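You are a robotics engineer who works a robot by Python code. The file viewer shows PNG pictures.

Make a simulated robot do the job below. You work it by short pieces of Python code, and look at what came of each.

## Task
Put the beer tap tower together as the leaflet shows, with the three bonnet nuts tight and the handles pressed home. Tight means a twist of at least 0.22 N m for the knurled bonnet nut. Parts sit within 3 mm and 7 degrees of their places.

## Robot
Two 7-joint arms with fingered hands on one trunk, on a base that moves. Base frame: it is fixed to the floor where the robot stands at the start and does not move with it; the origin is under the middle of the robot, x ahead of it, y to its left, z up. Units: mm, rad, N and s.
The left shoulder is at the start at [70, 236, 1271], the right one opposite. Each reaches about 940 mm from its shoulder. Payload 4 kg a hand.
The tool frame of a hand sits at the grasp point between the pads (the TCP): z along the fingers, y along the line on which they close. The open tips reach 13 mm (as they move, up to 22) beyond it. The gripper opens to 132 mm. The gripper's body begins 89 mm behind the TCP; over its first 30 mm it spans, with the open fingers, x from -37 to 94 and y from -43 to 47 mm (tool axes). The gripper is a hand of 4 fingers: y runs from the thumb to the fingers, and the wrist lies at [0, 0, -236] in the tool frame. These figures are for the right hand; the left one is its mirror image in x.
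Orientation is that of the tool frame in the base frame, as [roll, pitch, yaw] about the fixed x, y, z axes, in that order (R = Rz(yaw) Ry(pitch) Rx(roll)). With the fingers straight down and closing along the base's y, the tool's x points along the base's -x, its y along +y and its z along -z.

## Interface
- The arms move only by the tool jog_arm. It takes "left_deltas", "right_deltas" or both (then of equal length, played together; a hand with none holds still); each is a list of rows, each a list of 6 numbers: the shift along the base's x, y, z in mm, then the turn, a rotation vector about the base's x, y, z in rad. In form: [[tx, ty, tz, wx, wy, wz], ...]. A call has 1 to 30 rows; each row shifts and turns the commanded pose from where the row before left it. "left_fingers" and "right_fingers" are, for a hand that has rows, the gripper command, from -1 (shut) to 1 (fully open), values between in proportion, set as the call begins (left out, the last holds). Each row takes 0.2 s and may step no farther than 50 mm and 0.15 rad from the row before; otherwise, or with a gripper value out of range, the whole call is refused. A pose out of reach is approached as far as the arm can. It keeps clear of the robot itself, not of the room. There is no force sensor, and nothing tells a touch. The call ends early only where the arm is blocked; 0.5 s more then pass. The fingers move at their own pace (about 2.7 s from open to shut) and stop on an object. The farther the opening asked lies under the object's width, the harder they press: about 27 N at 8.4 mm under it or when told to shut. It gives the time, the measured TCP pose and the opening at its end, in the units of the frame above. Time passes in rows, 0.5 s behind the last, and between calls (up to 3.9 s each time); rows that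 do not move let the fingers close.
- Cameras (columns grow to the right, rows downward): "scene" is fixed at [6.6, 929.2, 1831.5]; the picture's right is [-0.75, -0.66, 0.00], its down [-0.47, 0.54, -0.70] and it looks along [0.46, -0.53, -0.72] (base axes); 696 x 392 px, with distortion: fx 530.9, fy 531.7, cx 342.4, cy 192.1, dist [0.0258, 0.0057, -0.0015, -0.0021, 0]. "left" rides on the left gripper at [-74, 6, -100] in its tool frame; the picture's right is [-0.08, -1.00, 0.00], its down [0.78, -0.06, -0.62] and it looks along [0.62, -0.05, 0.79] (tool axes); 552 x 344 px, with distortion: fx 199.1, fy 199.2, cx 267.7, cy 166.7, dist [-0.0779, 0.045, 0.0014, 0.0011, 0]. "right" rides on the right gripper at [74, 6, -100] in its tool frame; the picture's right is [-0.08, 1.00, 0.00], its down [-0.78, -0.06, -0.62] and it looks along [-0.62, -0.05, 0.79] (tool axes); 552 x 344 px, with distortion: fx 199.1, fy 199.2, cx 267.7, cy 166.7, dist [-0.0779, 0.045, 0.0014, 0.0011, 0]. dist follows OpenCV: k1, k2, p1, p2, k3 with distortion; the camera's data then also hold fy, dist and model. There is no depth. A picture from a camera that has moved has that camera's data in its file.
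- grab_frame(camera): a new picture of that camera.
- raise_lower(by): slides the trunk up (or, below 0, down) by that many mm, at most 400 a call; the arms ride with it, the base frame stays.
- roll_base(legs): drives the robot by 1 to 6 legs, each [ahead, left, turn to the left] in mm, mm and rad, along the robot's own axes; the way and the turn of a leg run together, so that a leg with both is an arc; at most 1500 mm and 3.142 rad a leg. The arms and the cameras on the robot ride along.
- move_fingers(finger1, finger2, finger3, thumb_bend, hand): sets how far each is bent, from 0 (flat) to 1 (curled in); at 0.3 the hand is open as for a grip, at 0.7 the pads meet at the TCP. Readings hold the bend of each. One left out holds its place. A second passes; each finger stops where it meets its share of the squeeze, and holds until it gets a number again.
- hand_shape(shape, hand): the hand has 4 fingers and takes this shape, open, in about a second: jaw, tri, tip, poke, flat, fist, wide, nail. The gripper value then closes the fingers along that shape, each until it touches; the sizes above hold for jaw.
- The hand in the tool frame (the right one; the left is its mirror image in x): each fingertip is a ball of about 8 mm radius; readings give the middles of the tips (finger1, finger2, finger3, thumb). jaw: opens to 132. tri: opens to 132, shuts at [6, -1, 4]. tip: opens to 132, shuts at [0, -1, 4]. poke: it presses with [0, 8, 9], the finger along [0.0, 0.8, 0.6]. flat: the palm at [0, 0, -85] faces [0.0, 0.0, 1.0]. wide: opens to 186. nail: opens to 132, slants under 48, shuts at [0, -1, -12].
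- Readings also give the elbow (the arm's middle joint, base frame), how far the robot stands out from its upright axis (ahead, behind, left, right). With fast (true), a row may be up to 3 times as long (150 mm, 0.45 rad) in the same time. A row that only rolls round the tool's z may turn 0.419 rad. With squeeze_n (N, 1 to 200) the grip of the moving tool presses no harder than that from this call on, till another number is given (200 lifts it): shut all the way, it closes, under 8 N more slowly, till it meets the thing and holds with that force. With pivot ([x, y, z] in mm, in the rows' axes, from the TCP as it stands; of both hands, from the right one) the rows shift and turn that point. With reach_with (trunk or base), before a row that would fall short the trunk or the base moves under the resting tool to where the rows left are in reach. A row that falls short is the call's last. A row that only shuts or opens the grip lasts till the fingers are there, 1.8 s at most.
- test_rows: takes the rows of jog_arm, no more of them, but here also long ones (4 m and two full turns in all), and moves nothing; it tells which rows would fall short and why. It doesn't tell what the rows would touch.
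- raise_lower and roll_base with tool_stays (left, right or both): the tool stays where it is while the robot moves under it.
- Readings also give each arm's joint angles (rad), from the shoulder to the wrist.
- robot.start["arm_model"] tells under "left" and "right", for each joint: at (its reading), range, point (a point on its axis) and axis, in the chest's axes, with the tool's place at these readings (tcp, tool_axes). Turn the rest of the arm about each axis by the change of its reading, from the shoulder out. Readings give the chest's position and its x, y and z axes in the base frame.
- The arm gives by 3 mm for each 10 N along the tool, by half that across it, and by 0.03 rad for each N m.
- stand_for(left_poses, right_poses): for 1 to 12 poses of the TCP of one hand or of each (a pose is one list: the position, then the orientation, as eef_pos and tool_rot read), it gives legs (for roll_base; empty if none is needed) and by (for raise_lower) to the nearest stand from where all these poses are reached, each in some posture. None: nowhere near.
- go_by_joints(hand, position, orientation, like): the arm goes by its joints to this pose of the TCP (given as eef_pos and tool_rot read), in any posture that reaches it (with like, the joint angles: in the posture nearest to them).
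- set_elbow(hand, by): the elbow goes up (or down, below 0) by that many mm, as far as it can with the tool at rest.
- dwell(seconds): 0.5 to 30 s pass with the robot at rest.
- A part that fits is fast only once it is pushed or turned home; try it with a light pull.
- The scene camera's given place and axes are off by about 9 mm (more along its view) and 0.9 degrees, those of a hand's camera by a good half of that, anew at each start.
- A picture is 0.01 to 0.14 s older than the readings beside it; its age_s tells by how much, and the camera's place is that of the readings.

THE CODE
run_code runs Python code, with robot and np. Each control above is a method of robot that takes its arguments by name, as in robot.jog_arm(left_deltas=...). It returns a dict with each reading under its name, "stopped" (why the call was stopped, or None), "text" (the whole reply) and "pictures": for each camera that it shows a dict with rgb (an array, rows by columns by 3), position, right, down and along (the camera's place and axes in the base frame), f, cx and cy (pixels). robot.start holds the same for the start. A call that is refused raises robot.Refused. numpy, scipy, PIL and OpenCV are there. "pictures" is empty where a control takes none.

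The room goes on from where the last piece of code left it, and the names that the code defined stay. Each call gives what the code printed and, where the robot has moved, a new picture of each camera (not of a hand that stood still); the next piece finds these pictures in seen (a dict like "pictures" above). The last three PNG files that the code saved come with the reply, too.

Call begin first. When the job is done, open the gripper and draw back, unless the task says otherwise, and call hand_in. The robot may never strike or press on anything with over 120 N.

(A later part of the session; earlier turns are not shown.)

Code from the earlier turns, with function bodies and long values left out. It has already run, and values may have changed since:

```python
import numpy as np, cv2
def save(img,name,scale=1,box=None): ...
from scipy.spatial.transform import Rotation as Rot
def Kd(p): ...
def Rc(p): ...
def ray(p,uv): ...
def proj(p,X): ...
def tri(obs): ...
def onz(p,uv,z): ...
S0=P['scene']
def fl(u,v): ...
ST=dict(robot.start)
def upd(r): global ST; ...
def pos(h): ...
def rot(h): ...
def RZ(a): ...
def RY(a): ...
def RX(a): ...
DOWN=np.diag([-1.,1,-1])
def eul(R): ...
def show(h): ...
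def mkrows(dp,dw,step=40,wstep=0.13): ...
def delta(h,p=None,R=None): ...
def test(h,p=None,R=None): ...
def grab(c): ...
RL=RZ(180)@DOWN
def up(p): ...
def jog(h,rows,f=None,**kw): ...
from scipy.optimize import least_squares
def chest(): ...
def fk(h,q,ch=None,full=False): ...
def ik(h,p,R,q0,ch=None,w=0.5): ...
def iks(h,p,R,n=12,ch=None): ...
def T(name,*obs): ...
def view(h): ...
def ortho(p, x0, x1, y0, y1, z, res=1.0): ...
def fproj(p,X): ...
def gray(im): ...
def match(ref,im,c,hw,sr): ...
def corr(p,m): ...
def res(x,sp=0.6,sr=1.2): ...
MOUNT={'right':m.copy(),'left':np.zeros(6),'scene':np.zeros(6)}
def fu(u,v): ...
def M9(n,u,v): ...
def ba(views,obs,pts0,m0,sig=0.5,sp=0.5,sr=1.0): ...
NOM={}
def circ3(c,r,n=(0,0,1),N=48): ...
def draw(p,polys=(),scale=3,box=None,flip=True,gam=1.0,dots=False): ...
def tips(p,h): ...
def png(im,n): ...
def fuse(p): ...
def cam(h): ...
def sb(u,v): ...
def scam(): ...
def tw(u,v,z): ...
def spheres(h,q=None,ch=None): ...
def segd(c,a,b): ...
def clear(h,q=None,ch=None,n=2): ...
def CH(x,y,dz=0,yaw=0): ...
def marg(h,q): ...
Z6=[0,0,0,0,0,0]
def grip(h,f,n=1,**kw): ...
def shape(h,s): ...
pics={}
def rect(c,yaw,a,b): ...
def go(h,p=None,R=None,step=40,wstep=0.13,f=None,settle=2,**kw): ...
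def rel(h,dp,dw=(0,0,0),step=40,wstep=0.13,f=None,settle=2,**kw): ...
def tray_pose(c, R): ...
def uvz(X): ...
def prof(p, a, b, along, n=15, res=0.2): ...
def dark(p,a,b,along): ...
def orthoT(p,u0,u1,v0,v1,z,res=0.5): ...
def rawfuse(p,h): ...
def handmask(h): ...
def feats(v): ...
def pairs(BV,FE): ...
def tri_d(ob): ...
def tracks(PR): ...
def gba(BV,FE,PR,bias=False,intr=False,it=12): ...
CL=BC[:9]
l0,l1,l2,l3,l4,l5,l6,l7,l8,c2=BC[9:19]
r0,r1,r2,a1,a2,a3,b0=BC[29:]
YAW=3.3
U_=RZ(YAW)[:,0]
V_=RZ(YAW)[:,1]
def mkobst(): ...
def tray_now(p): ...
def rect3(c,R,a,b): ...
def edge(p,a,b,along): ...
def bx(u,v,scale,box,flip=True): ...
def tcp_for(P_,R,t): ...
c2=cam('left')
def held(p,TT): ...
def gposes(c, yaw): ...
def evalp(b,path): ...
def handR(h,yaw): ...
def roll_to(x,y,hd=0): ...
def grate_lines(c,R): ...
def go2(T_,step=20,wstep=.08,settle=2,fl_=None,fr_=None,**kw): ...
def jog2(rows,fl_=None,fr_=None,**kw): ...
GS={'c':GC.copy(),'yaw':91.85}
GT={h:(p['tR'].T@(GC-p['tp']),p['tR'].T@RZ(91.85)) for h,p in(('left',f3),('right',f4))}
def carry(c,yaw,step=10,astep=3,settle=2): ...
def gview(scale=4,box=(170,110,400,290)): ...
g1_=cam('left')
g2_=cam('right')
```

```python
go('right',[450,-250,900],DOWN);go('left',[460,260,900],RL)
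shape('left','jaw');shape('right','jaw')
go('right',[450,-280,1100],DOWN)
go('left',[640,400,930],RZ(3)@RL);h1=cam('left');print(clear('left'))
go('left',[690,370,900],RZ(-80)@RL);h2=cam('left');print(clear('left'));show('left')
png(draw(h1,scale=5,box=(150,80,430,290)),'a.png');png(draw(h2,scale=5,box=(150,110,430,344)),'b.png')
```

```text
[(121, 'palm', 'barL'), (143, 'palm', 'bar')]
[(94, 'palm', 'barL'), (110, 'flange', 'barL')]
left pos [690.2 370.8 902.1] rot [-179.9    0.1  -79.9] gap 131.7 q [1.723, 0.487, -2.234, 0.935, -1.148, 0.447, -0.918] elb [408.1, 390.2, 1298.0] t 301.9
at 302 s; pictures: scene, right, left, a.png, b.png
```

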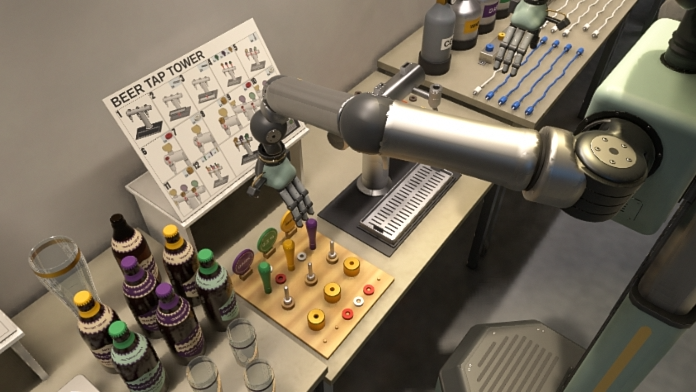

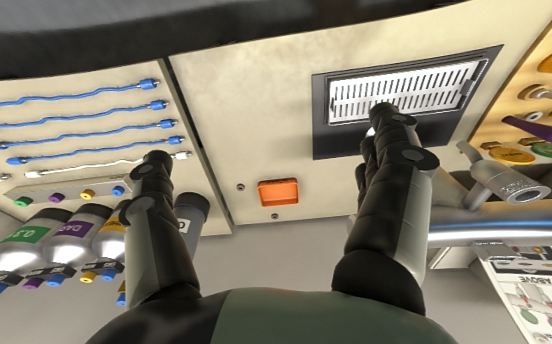

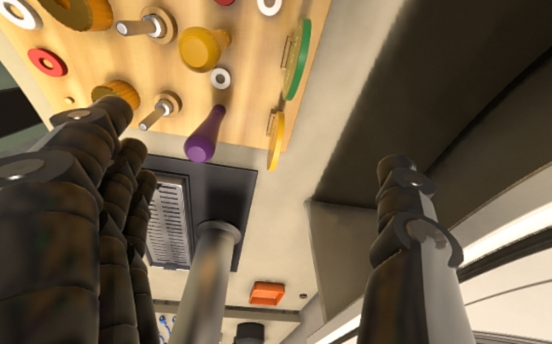

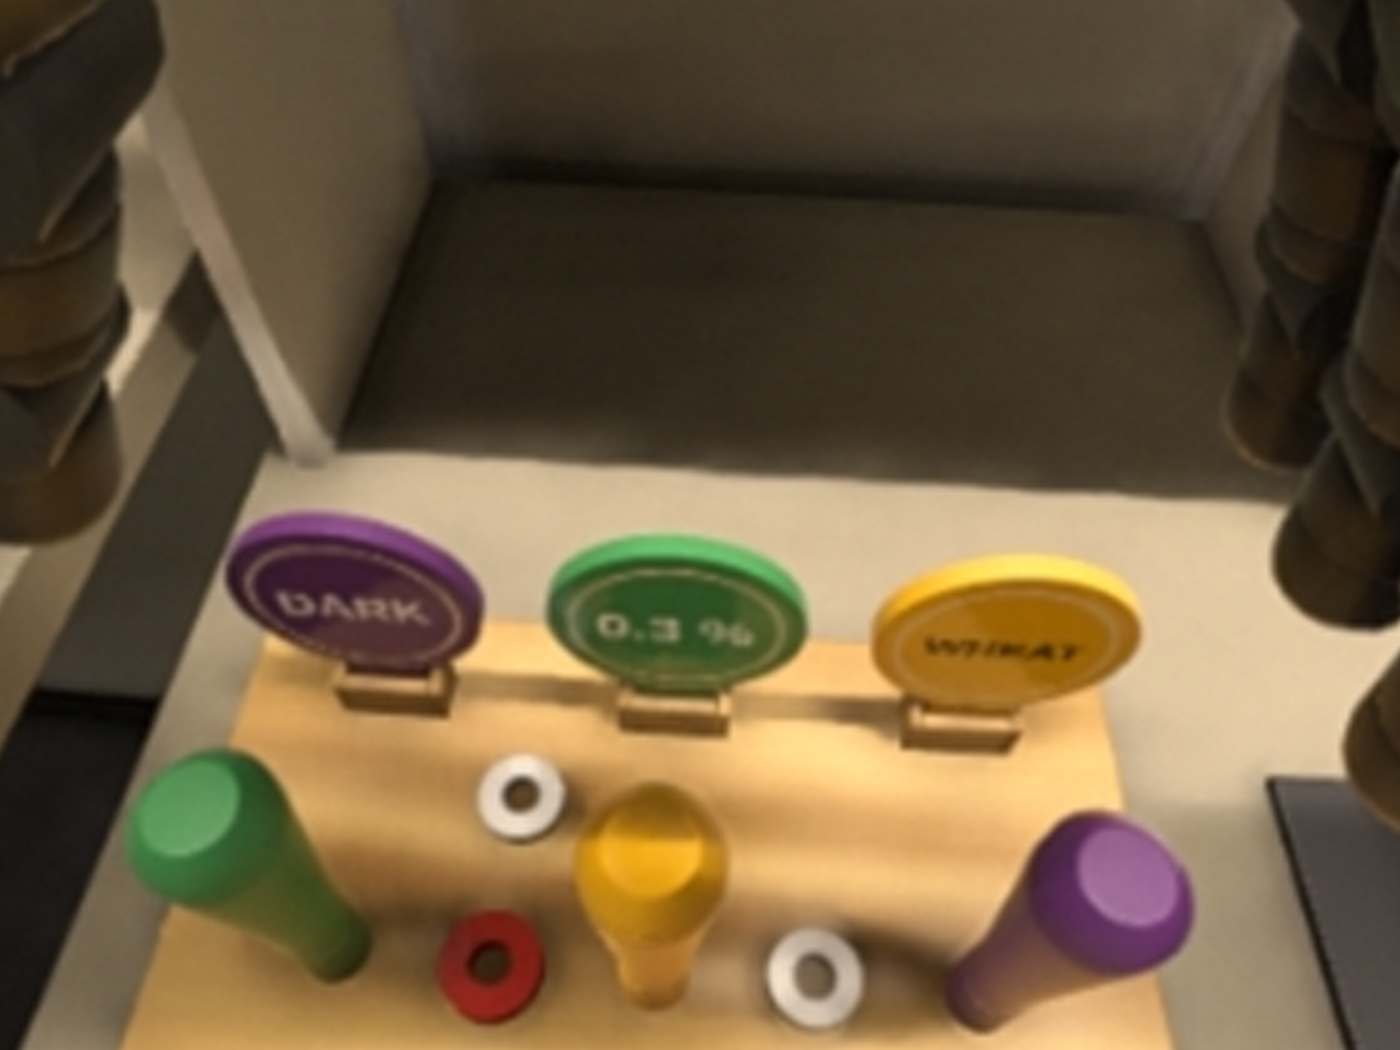

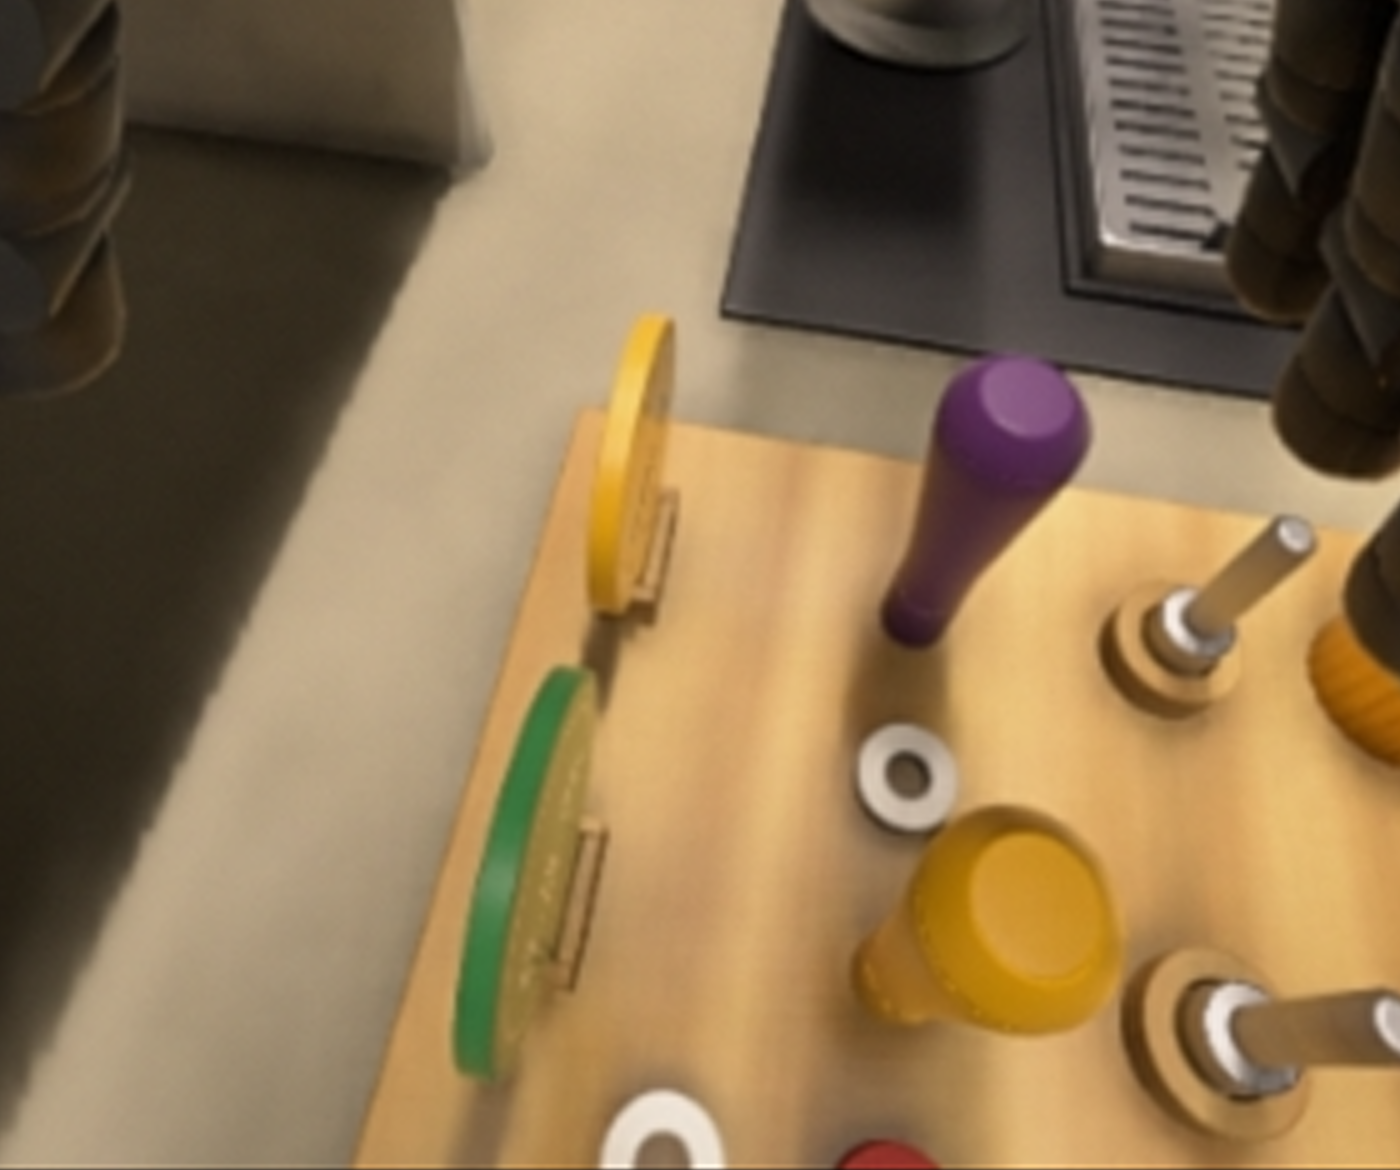

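```python
from scipy.ndimage import map_coordinates
from scipy.spatial import ConvexHull
def edge_obs(p,X,Nn,rng,thr=6):
    # X: 3D points, Nn: image normals; returns offsets (px) of the strongest colour edge and a weight
    uv=fproj(p,X);t=np.arange(-rng-1,rng+1.01,0.25)
    S=uv[:,None]+t[None,:,None]*Nn[:,None]
    im=p.setdefault('f32',p['rgb'].astype(np.float32))
    v=cv2.remap(im,S[...,0].astype(np.float32),S[...,1].astype(np.float32),cv2.INTER_CUBIC)
    g=np.linalg.norm(v[:,4:]-v[:,:-4],axis=2);tt=t[2:-2]
    gw=g*np.exp(-0.5*(tt/(rng*0.9))**2)
    i=gw[:,1:-1].argmax(1)+1;a=np.arange(len(X))
    for _ in range(3):
        i=np.clip(i+(g[a,i+1]>g[a,i]).astype(int)-(g[a,i-1]>g[a,i]).astype(int),1,g.shape[1]-2)
    den=g[a,i-1]-2*g[a,i]+g[a,i+1];off=np.where(den<-1e-6,(g[a,i-1]-g[a,i+1])/(2*np.minimum(den,-1e-6)),0)
    d=tt[i]+0.25*np.clip(off,-1,1)
    H,W=im.shape[:2];ok=(g[a,i]>thr)&(np.abs(d)<rng)&(uv[:,0]>3)&(uv[:,0]<W-4)&(uv[:,1]>3)&(uv[:,1]<H-4)
    return uv+d[:,None]*Nn,ok*np.minimum(g[a,i]/40,1)
def fit(views,model,x0,rngs=(4,2.5,1.5,1.5),prior=None,verbose=True):
    # model(x)-> list of groups; a group is ('line',pts) or ('hull',pts); optional third item: mask function(p,X)
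    x=np.array(x0,float);xp=x.copy()
    for rng in rngs:
        ob=[]
        for p in views:
            for gi,g in enumerate(model(x)):
                X=g[1];uv=fproj(p,X)
                if (uv<-900).any(): continue
                if g[0]=='hull':
                    idx=ConvexHull(uv).vertices;tg=np.roll(uv[idx],-1,0)-np.roll(uv[idx],1,0)
                    L=np.maximum(np.linalg.norm(np.roll(uv[idx],-1,0)-uv[idx],axis=1),np.linalg.norm(np.roll(uv[idx],1,0)-uv[idx],axis=1))
                else: idx=np.arange(len(X));tg=np.gradient(uv,axis=0)
                Nn=np.c_[tg[:,1],-tg[:,0]];Nn/=np.linalg.norm(Nn,axis=1,keepdims=True)+1e-9
                q,w=edge_obs(p,X[idx],Nn,rng)
                if len(g)>2: w=w*g[2](p,X[idx])
                k=w>0
                if k.any(): ob.append((p,gi,idx[k],q[k],Nn[k],np.sqrt(w[k])))
        def res(x):
            G=model(x);r=[((fproj(p,G[gi][1][idx])-q)*Nn).sum(1)*w for p,gi,idx,q,Nn,w in ob]
            return np.concatenate(r+([(x-xp)/np.array(prior)*0.3] if prior is not None else []))
        s=least_squares(res,x,loss='cauchy',f_scale=max(0.3,rng/6));x=s.x
    if verbose: print('fit',np.round(x,2).tolist(),'n',len(s.fun),'med',round(float(np.median(np.abs(s.fun))),2))
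    return x
def outl(p,groups,col=(0,255,0)):
    out=[]
    for g in groups:
        X=g[1]
        if g[0]=='hull':
            i=ConvexHull(fproj(p,X)).vertices;X=X[np.r_[i,i[0]]]
        out.append((X,col))
    return out
def crop(p,polys,c,half=40,size=400,gam=1.0):
    uv=fproj(p,np.array(c,float))[0];H,W=p['rgb'].shape[:2];flip=W==552
    if flip: uv=np.array([W-1,H-1])-uv
    x0,y0=int(uv[0]-half),int(uv[1]-half)
    return draw(p,polys,size/(2*half),(x0,y0,x0+2*half,y0+2*half),flip=flip,gam=gam)
def grid(ims,n,name='a.png'):
    ims=list(ims)
    while len(ims)%n: ims.append(np.zeros_like(ims[0]))
    png(np.vstack([np.hstack(ims[i:i+n]) for i in range(0,len(ims),n)]),name)
B1=(150,80);B2=(150,110)
def TT(nm,*ob):
    X,e=tri(ob);print(nm,X,[a.tolist() for a in e]);return X
HY=TT('handle Y',(h1,bx(652,858,5,B1)),(h2,bx(1037,903,5,B2)))
HP=TT('handle P',(h1,bx(1127,886,5,B1)),(h2,bx(1024,395,5,B2)))
HG=onz(h1,bx(185,812,5,B1),HY[2]);print(HG)
TT('washer',(h1,bx(815,974,5,B1)),(h2,bx(907,775,5,B2)))
def badge(x,R=None,t=None):
    c=x[:3];n=RZ(x[3])@RY(x[4])@[1,0,0];R=x[5] if R is None else R;t=x[6] if t is None else t
    X=np.vstack([circ3(c+n*s_*t/2,R,n,72)[:-1] for s_ in(1,-1)])
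    return [('hull',X,lambda p,X_:X_[:,2]>c[2]-R*0.8)]
BD={}
for nm,uv in(('Y',(1005,640)),('G',(677,620)),('P',(354,596))):
    o,v=ray(h1,bx(*uv,5,B1));c=o+v*(781-o[2])/v[2];print(nm,c)
```

```text
handle Y [631.6 401.9 834.8] [[-0.2, 0.1], [-0.1, -0.3]]
handle P [637.2 316.4 835. ] [[-0.9, 0.5], [-0.3, -0.9]]
[627.6 489.  834.8]
washer [636.  361.6 742. ] [[0.2, -0.1], [0.1, 0.2]]
Y [717.6 318.6 781. ]
G [712.4 407.1 781. ]
P [707.8 496.3 781. ]
at 302 s; pictures: none, as the robot has not moved
```

```python
BD={};ims=[]
for nm,c in(('Y',[710,319,783]),('G',[705,405,783]),('P',[700,491,783])):
    vs=[h1,CL[4],CL[0],l8]+([h2,c2] if nm!='P' else [CL[2]])
    x=fit(vs,badge,c+[3.3,0,35,6],rngs=(6,4,2.5,1.5,1.5),prior=[10,10,10,5,3,5,2]);BD[nm]=x
    ims+=[crop(p,outl(p,badge(x)),x[:3],40,300) for p in vs[:5]]
grid(ims,5)
```

```text
fit [709.88, 322.4, 789.89, 3.14, -0.02, 33.65, 0.04] n 327 med 0.21
fit [707.52, 407.26, 790.91, 3.39, -0.09, 33.53, 6.31] n 289 med 0.16
fit [702.79, 491.94, 790.45, 3.1, 1.29, 33.54, 5.56] n 266 med 0.19
at 302 s; pictures: a.png
```

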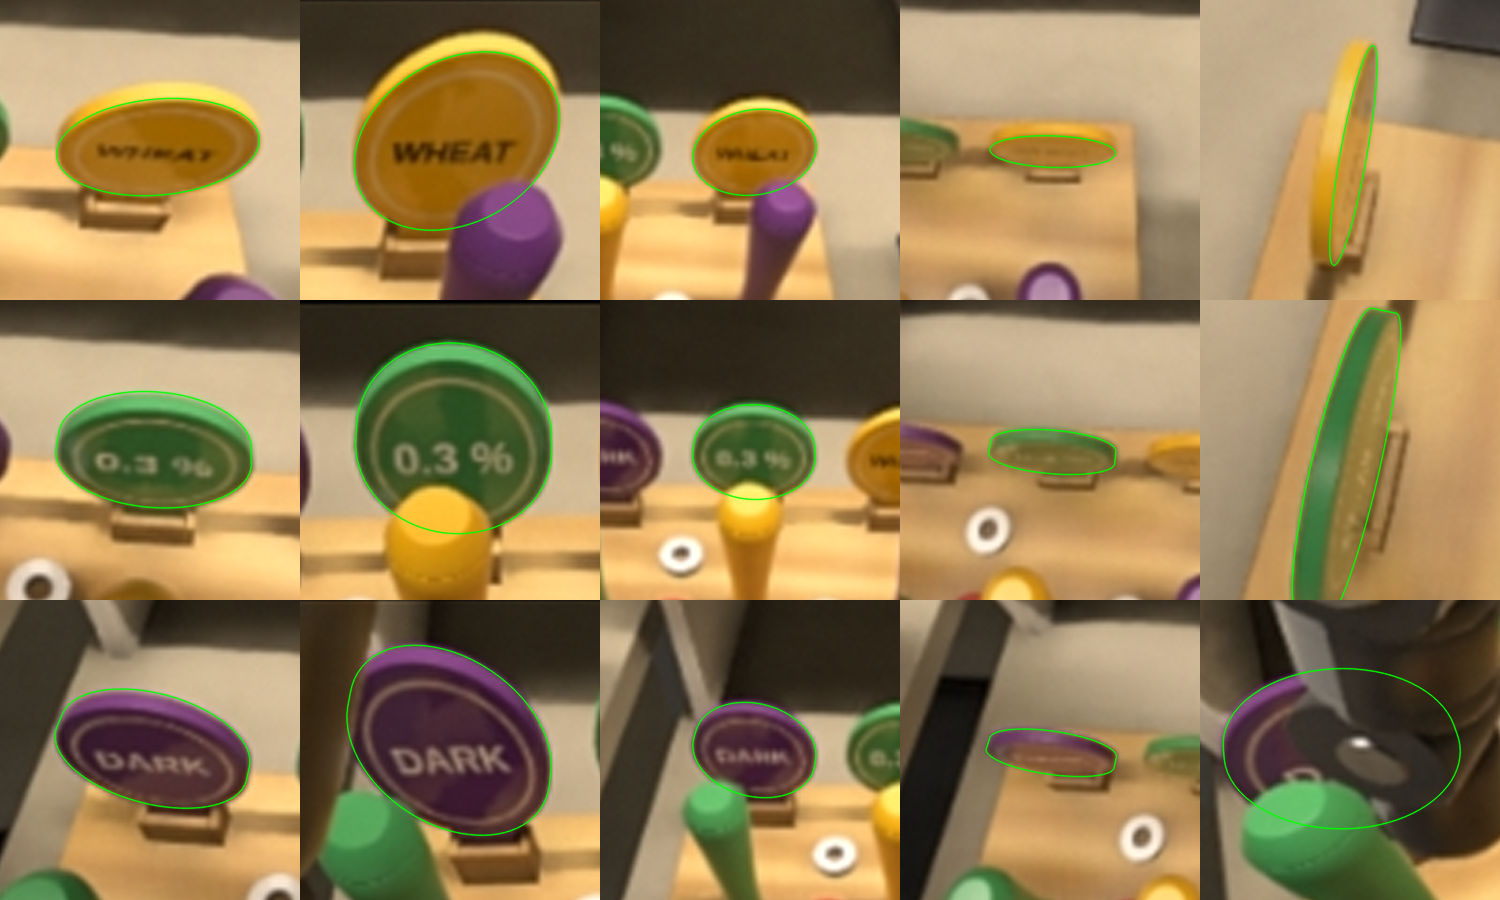

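```python
BD={'Y':np.array([712.6,322.5,790.5]),'G':np.array([707.6,407.3,790.6]),'P':np.array([702.7,492,790.5])}
go('left',[560,380,950],RZ(-60)@RL);go('left',[470,380,1080],RL)
roll_to(110,60,0)
TV=[]
for p,R in[(tw(0,-120,1130),DOWN),(tw(70,-120,1100),RY(12)@DOWN),(tw(110,-60,1100),RZ(60)@RY(8)@DOWN),(tw(95,20,1100),RZ(90)@DOWN),(tw(80,0,1100),RY(12)@DOWN),(tw(10,0,1085),RY(10)@DOWN),(tw(0,-50,1085),RZ(85)@DOWN),(tw(0,70,1085),RZ(70)@DOWN)]:
    go('right',p,RZ(YAW)@R);TV.append(cam('right'))
    if ST['stopped']: break
show('right')
grid([draw(p,scale=1.5,box=(60,60,500,344)) for p in TV],3)
```

```text
base [107.5, 61.9, -0.001]
right pos [ 565.6   87.5 1087.5] rot [ 179.8    0.1 -106.6] gap 131.6 q [2.29, 0.082, -2.026, 1.815, -1.014, 0.604, 0.454] elb [446.9, -175.5, 1494.9] t 324.4
at 324 s; pictures: scene, right, left, a.png
```

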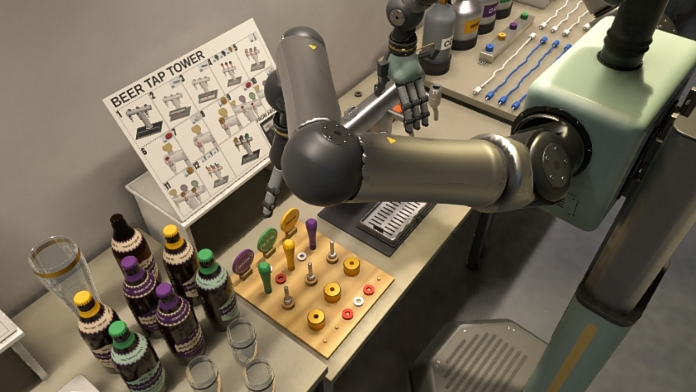

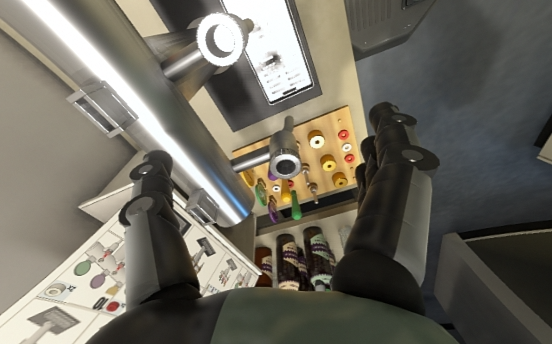

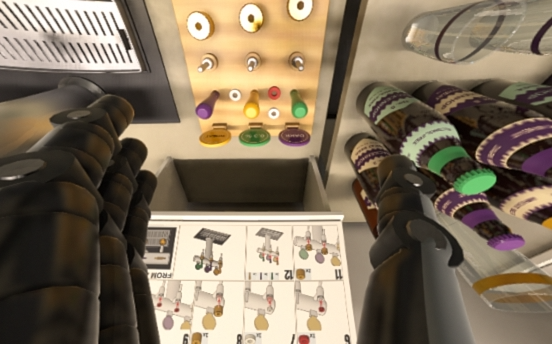

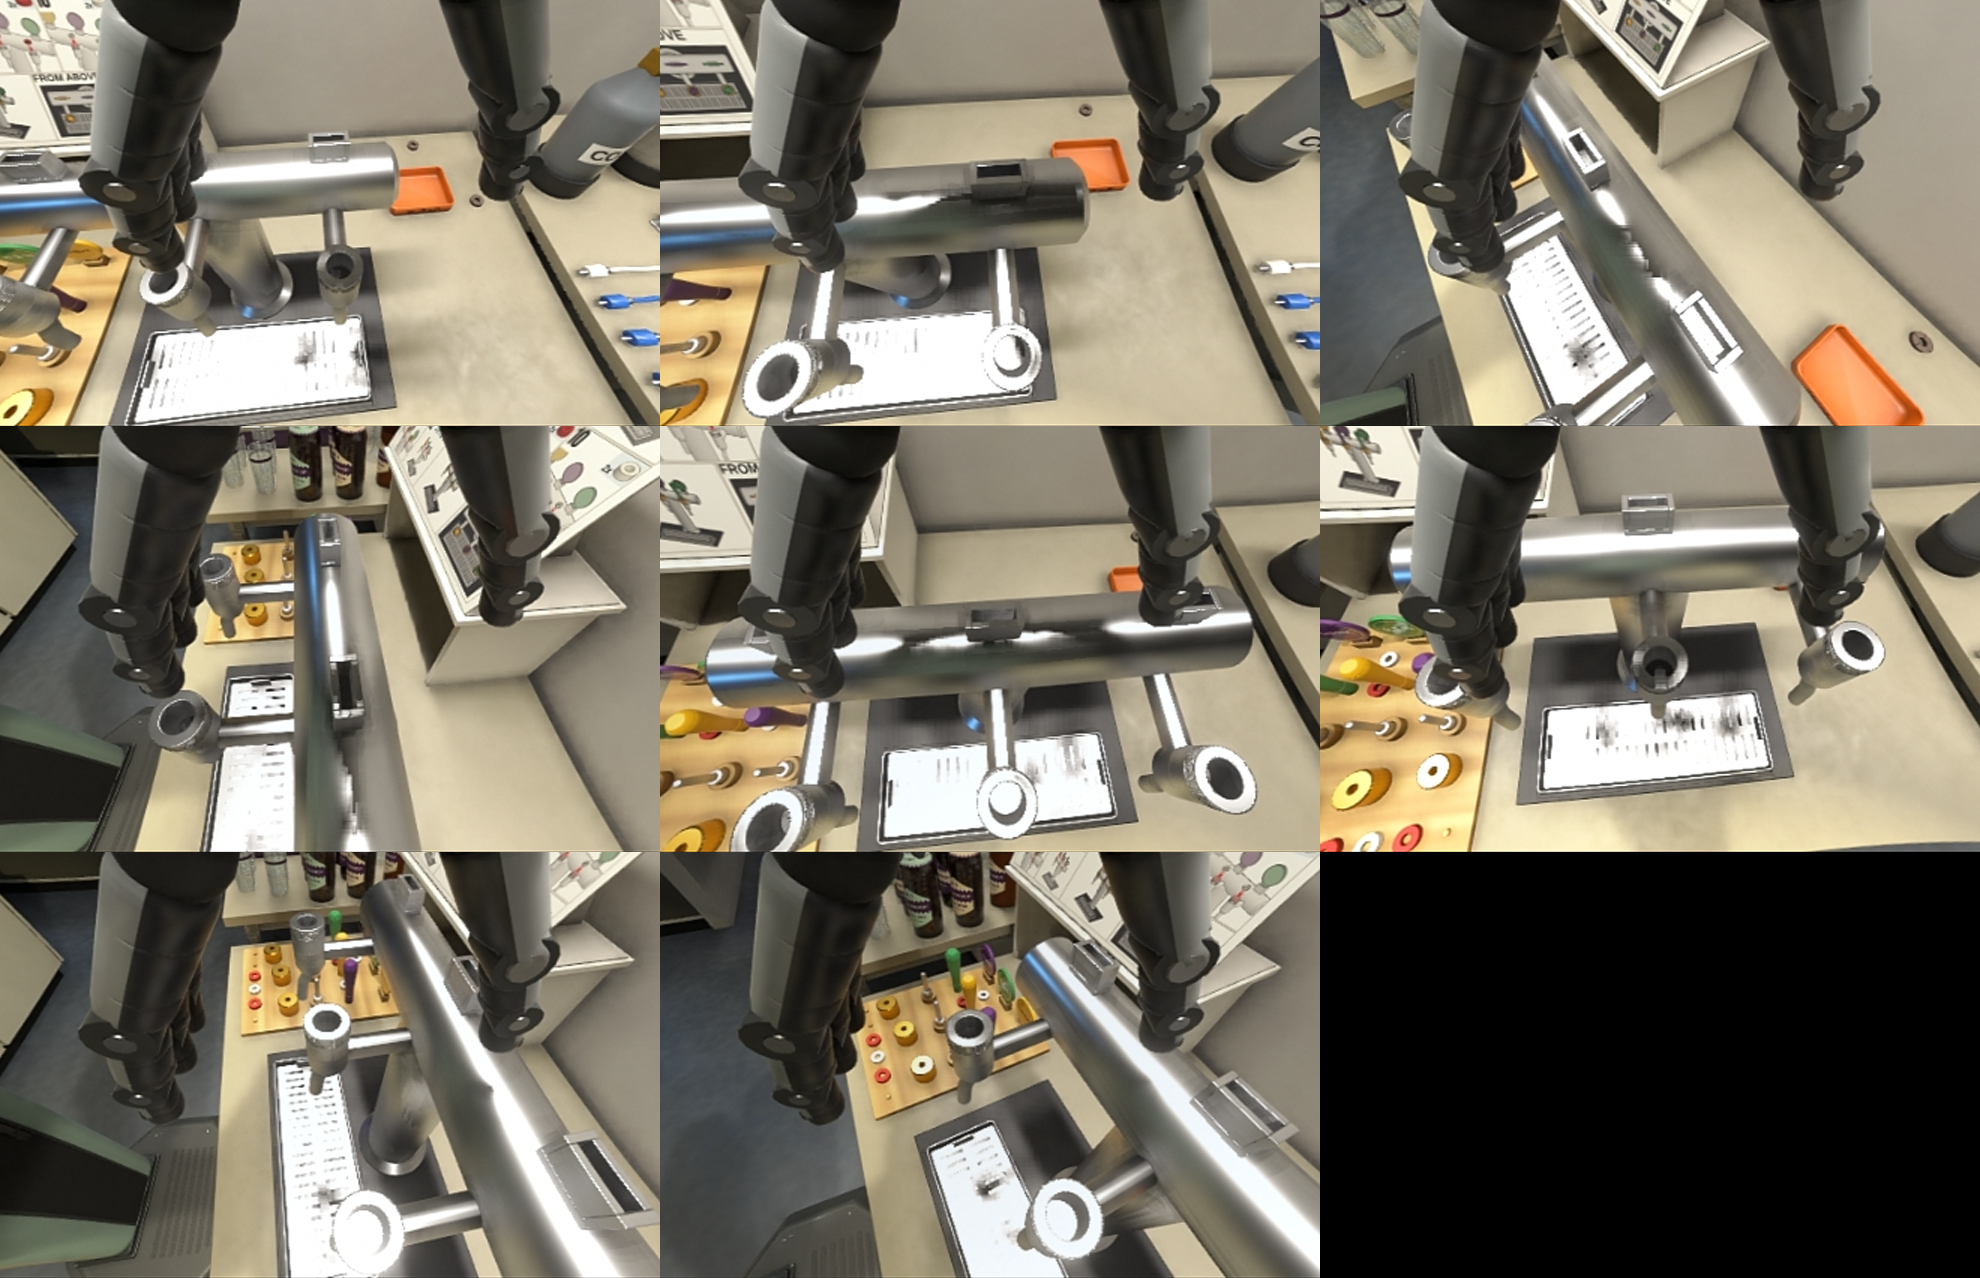

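```python
go('right',tw(-40,-100,1130),RZ(40)@DOWN)
def tapm(x):
    return [('line',circ3(np.array([x[0],x[1],x[2]])+RZ(x[3])@[0,v,0],x[4],N=40)) for v in(120,0,-120)]
xt=fit(TV+[a1,a2,a3],tapm,[571,18,1039.5,3.3,10],rngs=(3,2,1.5,1.5))
def slotm(x):
    G=[]
    for v in(120,0,-120):
        c=np.array([xt[0],xt[1],0])+RZ(xt[3])@[x[0],v+x[1],x[2]];r=rect(c,xt[3],x[3],x[4])
        G+=[('line',r[i*20+3:i*20+17]) for i in range(4)]
    return G
xs_=fit(TV+[a1,a2,a3],slotm,[95,0,1068.5,8,27],rngs=(2.5,2,1.5,1.5))
ims=[crop(TV[i],outl(TV[i],tapm(xt)),tw(0,v,1035),32,300) for i,v in((1,-120),(4,0),(4,120),(5,0),(6,0),(7,120))]
ims+=[crop(TV[i],outl(TV[i],slotm(xs_)),tw(95,v,1065),32,300) for i,v in((1,-120),(2,-120),(2,0),(3,0),(6,-120),(7,120))]
grid(ims,6)
```

```text
fit [571.17, 18.12, 1040.08, 3.49, 9.54] n 1062 med 0.38
fit [94.96, -0.23, 1068.66, 7.4, 25.22] n 1297 med 0.33
at 326 s; pictures: scene, right, a.png
```

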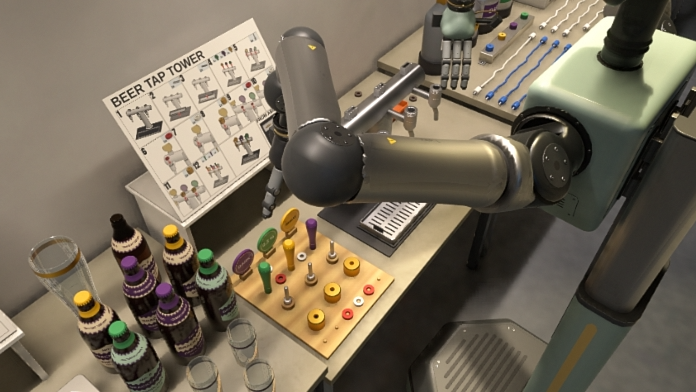

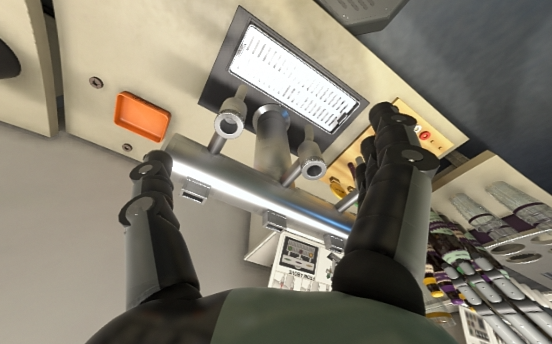

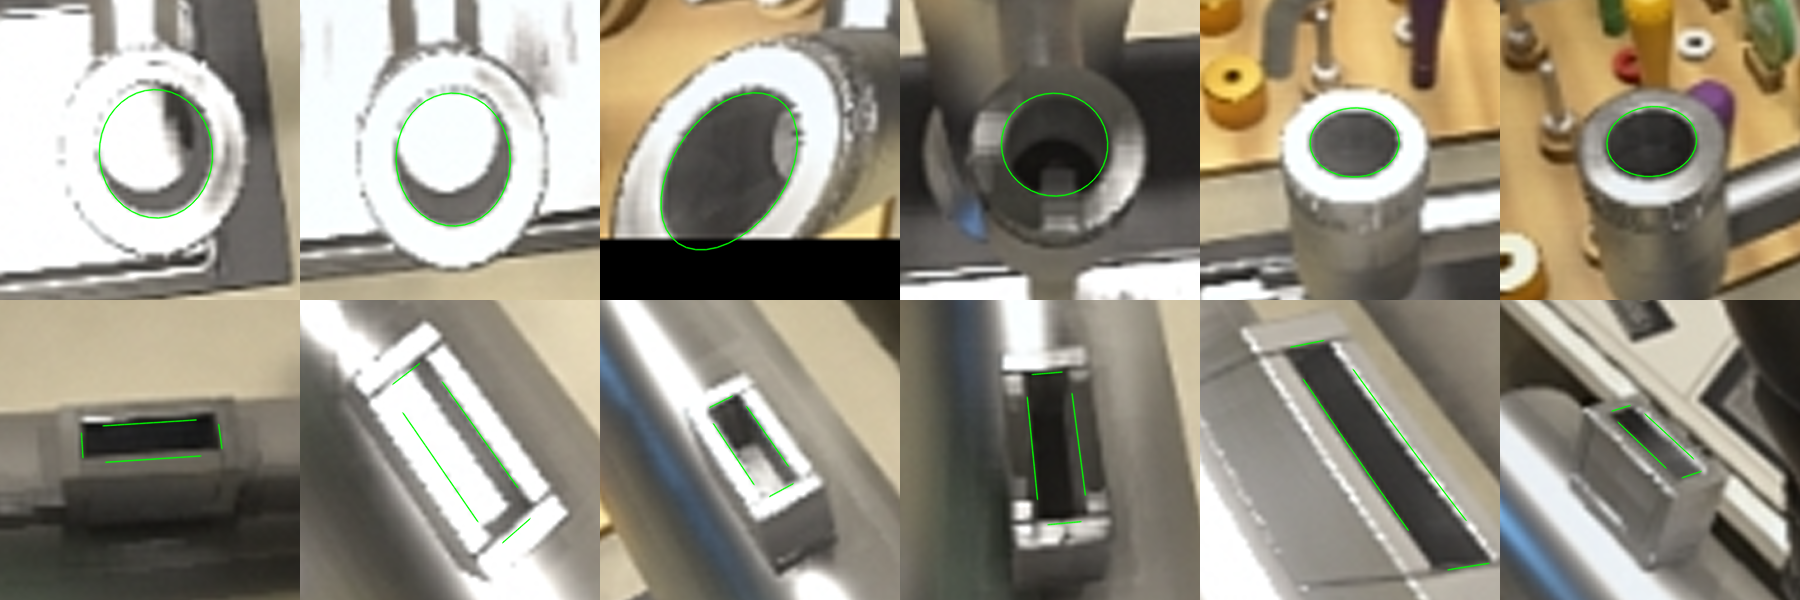

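```python
TM=np.array([571.17,18.12,0]);YAW=3.45;U_=RZ(YAW)[:,0];V_=RZ(YAW)[:,1];OBST=mkobst()
SC0=corr(S0,MOUNT['scene']);k1=cam('left')
gb=TT('green cap',(k1,(474,181)),(SC0,(206,256)))
pb=TT('purple cap',(k1,(506,241)),(SC0,(164,290)))
yb=TT('yellow cap',(l2,(461,123)),(SC0,(171,231)))
print(onz(k1,(385,112),745))
sl=TT('shelf L',(l2,(372,108)),(l3,fl(540,920)));sr_=TT('shelf R',(l5,fl(1632,978)),(l6,(160,56)))
for b_ in(gb,yb): OBST+=[('bottle',np.r_[b_[:2],760],np.r_[b_[:2],b_[2]-110],38),('neck',np.r_[b_[:2],b_[2]-110],b_,20)]
OBST+=[('shelf',sl,sr_,8)]
for k in(0.2,.4,.6,.8,1): OBST+=[('leaflet',sl+k*np.array([160,0,275]),sr_+k*np.array([160,0,275]),8)]
RB=RZ(YAW-90)@RL
for nm in 'YGP':
    q,e=ik('left',BD[nm]+[0,0,20],RB,np.array(ST['left_joint angles']),w=.3);print(nm,q.round(2).tolist(),round(e),clear('left',q,n=3))
for v in(120,0,-120):
    q,e=ik('left',tw(95,v,1150),RB,np.array(ST['left_joint angles']),w=.3);print(v,q.round(2).tolist(),round(e),clear('left',q,n=1))
```

```text
green cap [ 608.6  629.8 1025. ] [[0.1, -0.7], [-0.2, -0.3]]
purple cap [ 654.4  711.3 1016.8] [[8.1, -31.8], [-8.0, -18.0]]
yellow cap [ 710.3  635.8 1027.1] [[1.0, -2.2], [-0.8, -1.1]]
[652.6 696.4 745. ]
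shelf L [769.  569.6 951. ] [[-0.5, 0.1], [0.8, -0.2]]
shelf R [798.4 150.3 940.7] [[-1.1, -2.2], [0.0, 1.4]]
Y [1.52, 0.54, -2.02, 1.24, -1.11, 0.11, -0.77] 0 [(20, 'palm', 'shelf'), (34, 'flange', 'shelf'), (51, 'cam', 'shelf')]
G [1.57, 0.66, -2.13, 1.23, -1.04, 0.18, -0.89] 0 [(19, 'palm', 'shelf'), (32, 'flange', 'shelf'), (50, 'cam', 'shelf')]
P [1.53, 0.77, -2.08, 1.11, -1.07, 0.2, -1.11] 0 [(11, 'cam', 'bottle'), (18, 'palm', 'shelf'), (29, 'cam', 'neck')]
120 [2.36, 0.21, -2.21, 1.57, -1.14, 0.77, -0.22] 0 [(134, 'palm', 'slotL')]
0 [2.31, -0.1, -2.19, 1.3, -1.1, 0.89, -0.12] 0 [(134, 'palm', 'slotM')]
-120 [2.32, -0.38, -2.32, 1.06, -0.82, 1.08, 0.12] 17 [(133, 'palm', 'slotR')]
at 326 s; pictures: none, as the robot has not moved
```

```python
def toolcam(p):
    q=dict(p);R=p['tR'];q['position']=R.T@(p['position']-p['tp']);q['right'],q['down'],q['along']=(R.T@Rc(p)).T;return q
def onx(p,uv,x):
    o,v=ray(p,uv);return o+v*(x-o[0])/v[0]
tc=toolcam(fuse(pics['jaw']['raw']))
for nm,uv,x in(('f1 PIP',(262,292),34),('f1 DIP',(329,338),32),('th IP1',(585,213),11),('th IP2',(511,270),9),('f1 PIP outer',(231,283),34),('th outer',(620,200),11)):
    print('jaw27',nm,onx(tc,bx(*uv,1.5,(0,0)),x))
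for nm,uv,x in(('f2 PIP',(284,745-516),11),('f2 DIP',(342,802-516),9),('f1 PIP',(173,784-516),34),('f1 DIP',(151,845-516),32)):
    print('tip27',nm,onx(tc,bx(*uv,1.5,(0,0)),x))
for nm,uv,x in(('f2 PIP',(1105-828,725-516),11),('f2 DIP',(1150-828,790-516),9),('th IP1',(1450-828,718-516),11),('th IP2',(1372-828,780-516),9)):
    print('nail27',nm,onx(tc,bx(*uv,1.5,(0,0)),x))
for nm,uv,x in(('f2 PIP',(340,187),11),('f2 DIP',(301,153),9),('th IP1',(173,194),11),('th IP2',(227,161),9),('f1 PIP',(425,157),34),('f1 DIP',(405,119),32)):
    print('tip0',nm,onx(tc,uv,x))
```

```text
jaw27 f1 PIP [ 34.   46.  -46.7]
jaw27 f1 DIP [ 32.   37.8 -14.4]
jaw27 th IP1 [ 11.  -47.4 -45.2]
jaw27 th IP2 [  9.  -30.6 -14.7]
jaw27 f1 PIP outer [ 34.   51.4 -51.1]
jaw27 th outer [ 11.  -56.8 -49.9]
tip27 f2 PIP [ 11.   45.7 -45.7]
tip27 f2 DIP [  9.   36.  -11.7]
tip27 f1 PIP [ 34.   60.5 -57.9]
tip27 f1 DIP [ 32.   87.  -28.4]
nail27 f2 PIP [ 11.   44.8 -53.4]
nail27 f2 DIP [  9.   41.5 -20.1]
nail27 th IP1 [ 11. -58. -49.]
nail27 th IP2 [  9.  -43.4 -17.1]
tip0 f2 PIP [ 11.   36.8 -42.6]
tip0 f2 DIP [  9.   23.1 -10.7]
tip0 th IP1 [ 11.  -43.1 -40.8]
tip0 th IP2 [  9.  -20.8 -13.7]
tip0 f1 PIP [ 34.   59.7 -53.6]
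tip0 f1 DIP [ 32.   71.3 -20.8]
at 326 s; pictures: none, as the robot has not moved
```

```python
def fspheres(h,p=None,R=None,tips_=None,nail=False):
    p=pos(h) if p is None else p;R=rot(h) if R is None else R;S=[]
    for i,t in enumerate(ST[h+'_fingertips'] if tips_ is None else tips_):
        t=np.array(t,float);a=abs(t[1]);s_=np.sign(t[1]) if i<3 else -1
        pip=min(37+(a-6)*.55,62) if i<3 else min(43+(a-7)*.35,66);dip=max(a+17-(a-6)*.25,min(a,a-15*(a>85)))
        if a>85: dip=a-14
        if nail and a<60: dip=a+20;pip+=0 if i<3 else 10
        pts=[(t,8),(np.array([t[0],s_*dip,(-12 if not nail else -19) if a<85 else -28]),10),(np.array([t[0],s_*pip,-47 if a<85 else -57]),12),(np.array([t[0],s_*28,-89]),13)]
        for (A,ra),(B_,rb) in zip(pts[:-1],pts[1:]):
            for k in(0,.33,.66): S.append(('f%d'%(i+1),p+R@(A+(B_-A)*k),ra+(rb-ra)*k))
    return S
ITEMS={}
for nm,c in(('hY',HY),('hP',HP),('hG',HG)): ITEMS[nm]=[(np.r_[c[:2],735],np.r_[c[:2],800],10),(np.r_[c[:2],805],np.r_[c[:2],823],14)]
for nm,c in BD.items(): ITEMS['b'+nm]=[(c+V_*a+[0,0,-b_],c+V_*a+[0,0,b_],5) for a,b_ in((-28,12),(-20,22),(-10,28),(0,29),(10,28),(20,22),(28,12))]
def clear2(h,p=None,R=None,skip=(),n=3,tips_=None,nail=False):
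    pp=pos(h) if p is None else np.array(p,float);RR=rot(h) if R is None else R;sx=1 if h=='right' else -1
    S=fspheres(h,pp,RR,tips_,nail)+[('palm',pp+RR@[x,y,-100],15) for x in(-22,0,22) for y in(-28,0,28)]+[('cam',pp+RR@[sx*74,6,-105],24)]
    O=[(k,a,b_,r) for k,v in ITEMS.items() if k not in skip for a,b_,r in v]+[o for o in OBST if o[0] not in skip]
    o=sorted((round(segd(c,a,b_)-r-rr),nm,on) for nm,c,r in S for on,a,b_,rr in O);out=[]
    for x in o:
        if not any(x[1:]==y[1:] for y in out): out.append(x)
    return out[:n]
def fine(h,p,R=None,tol=0.7,n=3,step=3):
    for _ in range(n):
        v=cam(h);dp=np.array(p)-v['tp'];dw=np.zeros(3) if R is None else Rot.from_matrix(R@v['tR'].T).as_rotvec()
        if np.linalg.norm(dp)<tol and np.linalg.norm(dw)<.006: return v
        rel(h,dp*.9,dw*.9,step=step)
    return cam(h)
go('left',[640,340,950],RB,f=-0.65)
PB=BD['Y']+[0,0,17]
go('left',PB+[-12,0,70],RB,step=25);go('left',PB+[0,0,40],RB,step=15);v=cam('left');print(clear('left'),clear2('left',skip=['bY']))
print('at grip',clear2('left',PB,RB,skip=['bY']))
png(crop(v,outl(v,badge(np.r_[BD['Y'],YAW,0,33.6,6])),BD['Y'],90,700),'a.png')
```

```text
[(21, 'palm', 'shelf'), (48, 'cam', 'shelf')] [(21, 'palm', 'shelf'), (24, 'f4', 'shelf'), (33, 'f2', 'hP')]
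at grip [(15, 'f2', 'hP'), (20, 'f3', 'hP'), (21, 'f1', 'hP')]
at 332 s; pictures: scene, left, a.png
```

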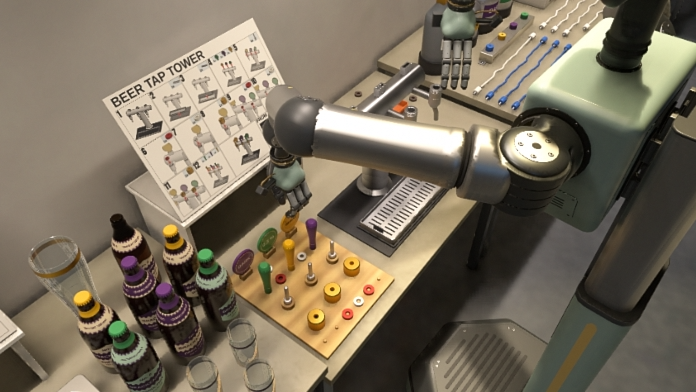

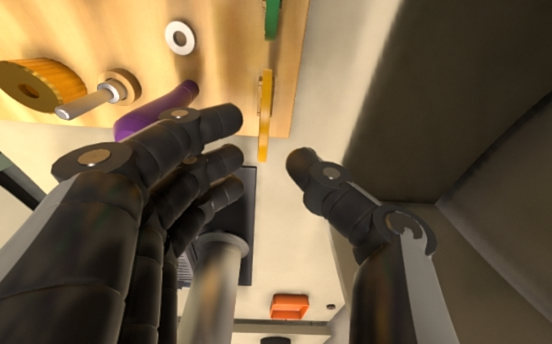

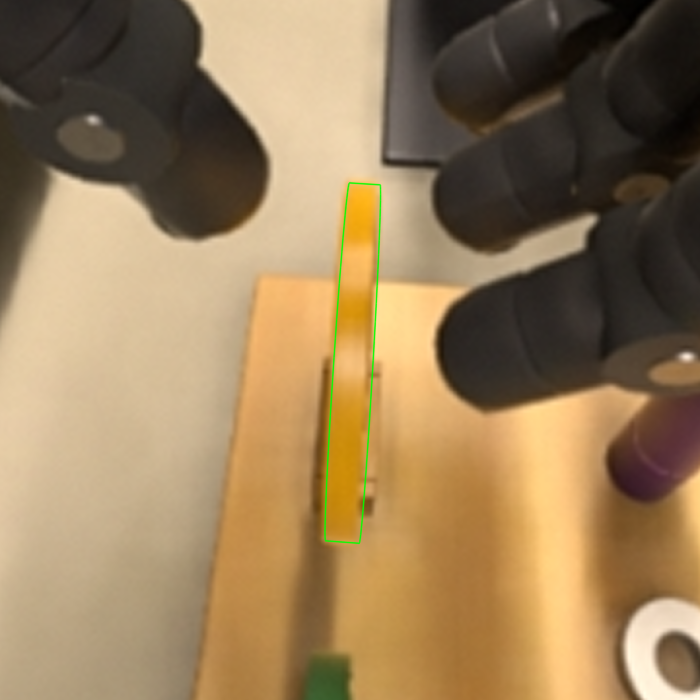

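```python
PBY=PB+U_*-0.3
go('left',PBY,RB,step=10);v=fine('left',PBY,RB)
grip('left',-1,3,squeeze_n=15);show('left');print(ST['left_fingertips'])
v1=cam('left')
rel('left',[0,0,32],step=4);v2=cam('left');show('left')
def inhand(p,c,R): return (p['tR'].T@(np.array(c)-p['tp']),p['tR'].T@R)
HT=inhand(v1,BD['Y'],RZ(YAW))
def badge2(c,R,tab=True):
    X=np.vstack([circ3(c+R[:,0]*s_*3,33.6,R[:,0],72)[:-1] for s_ in(1,-1)]);G=[('hull',X)]
    if tab: G.append(('hull',np.array([c+R@[a,b_,z] for a in(-3,3) for b_ in(-12,12) for z in(-33,-58)])))
    return G
grid([crop(p,outl(p,badge2(*held(p,HT))),held(p,HT)[0],90,700) for p in(v1,v2)],2)
```

```text
left pos [710.9 321.7 806.4] rot [-179.9    0.2  -86.3] gap 3.8 q [1.611, 0.517, -2.183, 1.304, -1.002, 0.176, -0.675] elb [491.7, 446.2, 1262.4] t 337.2
[[-23.1, 7.8, 5.0], [0.2, 8.4, 5.1], [23.2, 7.6, 5.0], [0.1, -10.4, 2.1]]
left pos [711.9 323.1 838.3] rot [-179.9    0.2  -86.3] gap 3.0 q [1.67, 0.543, -2.166, 1.354, -1.054, 0.188, -0.667] elb [489.5, 453.4, 1284.2] t 339.5
at 340 s; pictures: scene, left, a.png
```

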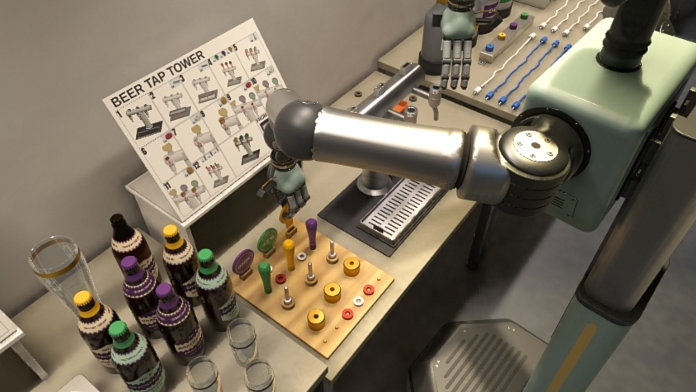

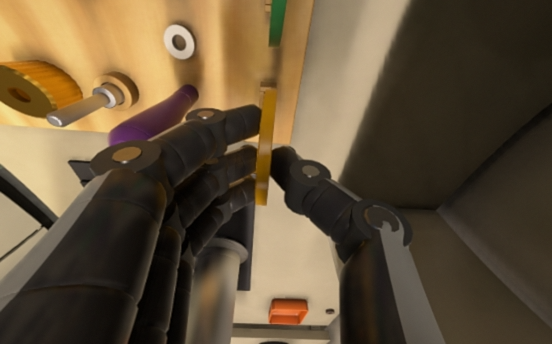

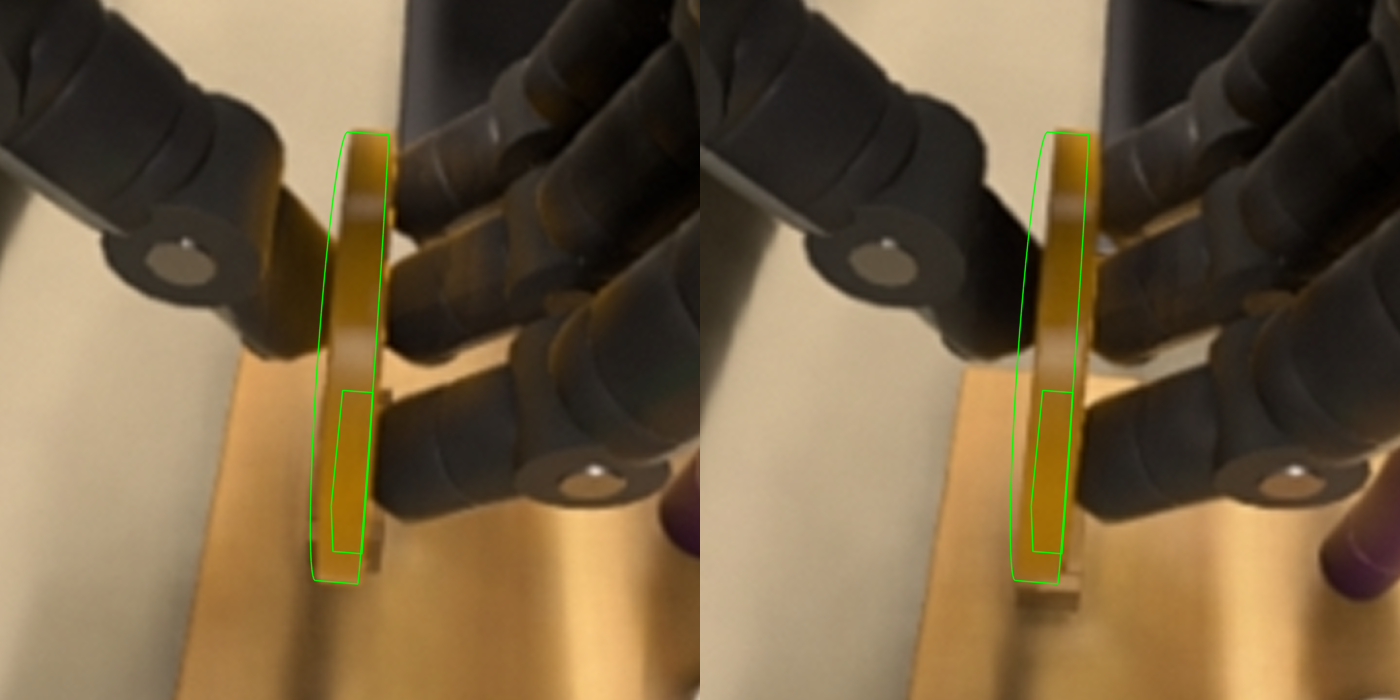

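```python
go('right',[480,-150,1100],RY(-20)@DOWN)
go('left',pos('left')+[-20,0,60],step=20,settle=0)
go('left',[660,320,1175],RB,step=35,settle=0)
def place_pose(HT_,c,R):
    Rh=R@HT_[1].T;return np.array(c)-Rh@HT_[0],Rh
p,R=place_pose(HT,tw(95,120,1068.7+58+15),RZ(YAW))
go('left',p+[0,0,15],R,step=25);go('left',p,R,step=10);show('left')
def look(h,target,az,el,dist):
    # camera axis aimed at target; az: heading of the view, el: degrees below horizontal
    R=RZ(az)@RY(el-52)@(DOWN if h=='right' else RL);n0,N=NOM[h]
    d=R@N[:,2];return np.array(target)-d*dist-R@(n0+N@MOUNT[h][:3]),R
def armgap(pl=None,pr=None):
    A=spheres('left')+fspheres('left');B_=spheres('right')+fspheres('right')
    return min((round(np.linalg.norm(a[1]-b_[1])-a[2]-b_[2]),a[0],b_[0]) for a in A for b_ in B_)
p,R=look('right',tw(95,120,1090),YAW+15,15,235);print(p);test('right',p,R)
go('right',p+[-40,-40,0],R);print(armgap(),clear2('right'))
go('right',p,R,step=15);print(armgap(),clear2('right'));show('right')
v1=cam('left');v2=cam('right')
def slot_lines(v): 
    return [(rect(tw(95,v,1068.7),YAW,7.4,25.2),(0,255,255)),(rect(tw(95,v,1068.7),YAW,14,32),(0,255,255))]
grid([crop(p,outl(p,badge2(*held(v1,HT)))+slot_lines(120),tw(95,120,1110),hf,800) for p,hf in((v1,90),(v2,60))],2)
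```

```text
NOTE: ['right hand out of reach, approached as far as the arm can: row 5 (row 5: joint 4 at its end (1 is at the shoulder); short by 15.0 mm and 0.122 rad)']
left pos [ 656.5  145.  1157.8] rot [179.9   0.1 -86.4] gap 3.0 q [2.344, 0.236, -2.128, 1.567, -1.241, 0.747, -0.262] elb [437.1, 351.4, 1499.3] t 349.5
[ 562.8  113.9 1111.1]
every row is in reach
right fingertips at the last pose, as now bent (base frame): [[525.0, 181.0, 1093.0], [543.0, 186.0, 1107.0], [560.0, 191.0, 1121.0], [589.0, 43.0, 1109.0]]
NOTE: ['right hand out of reach, approached as far as the arm can: row 1 (row 1: joint 4, 5 at its end (1 is at the shoulder); short by 20.0 mm and 0.035 rad)']
(188, 'f3', 'f3') [(91, 'f3', 'tapM'), (102, 'f3', 'tapR'), (103, 'f2', 'tapM')]
(63, 'f3', 'palm') [(60, 'f1', 'tapL'), (60, 'f4', 'tapM'), (67, 'f2', 'tapL')]
right pos [ 564.5  112.4 1111.5] rot [-180.    36.9 -161.3] gap 131.6 q [2.29, 0.127, -1.81, 2.262, -1.168, -0.169, 1.829] elb [444.8, -187.5, 1495.6] t 356.0
at 356 s; pictures: scene, right, left, a.png
```

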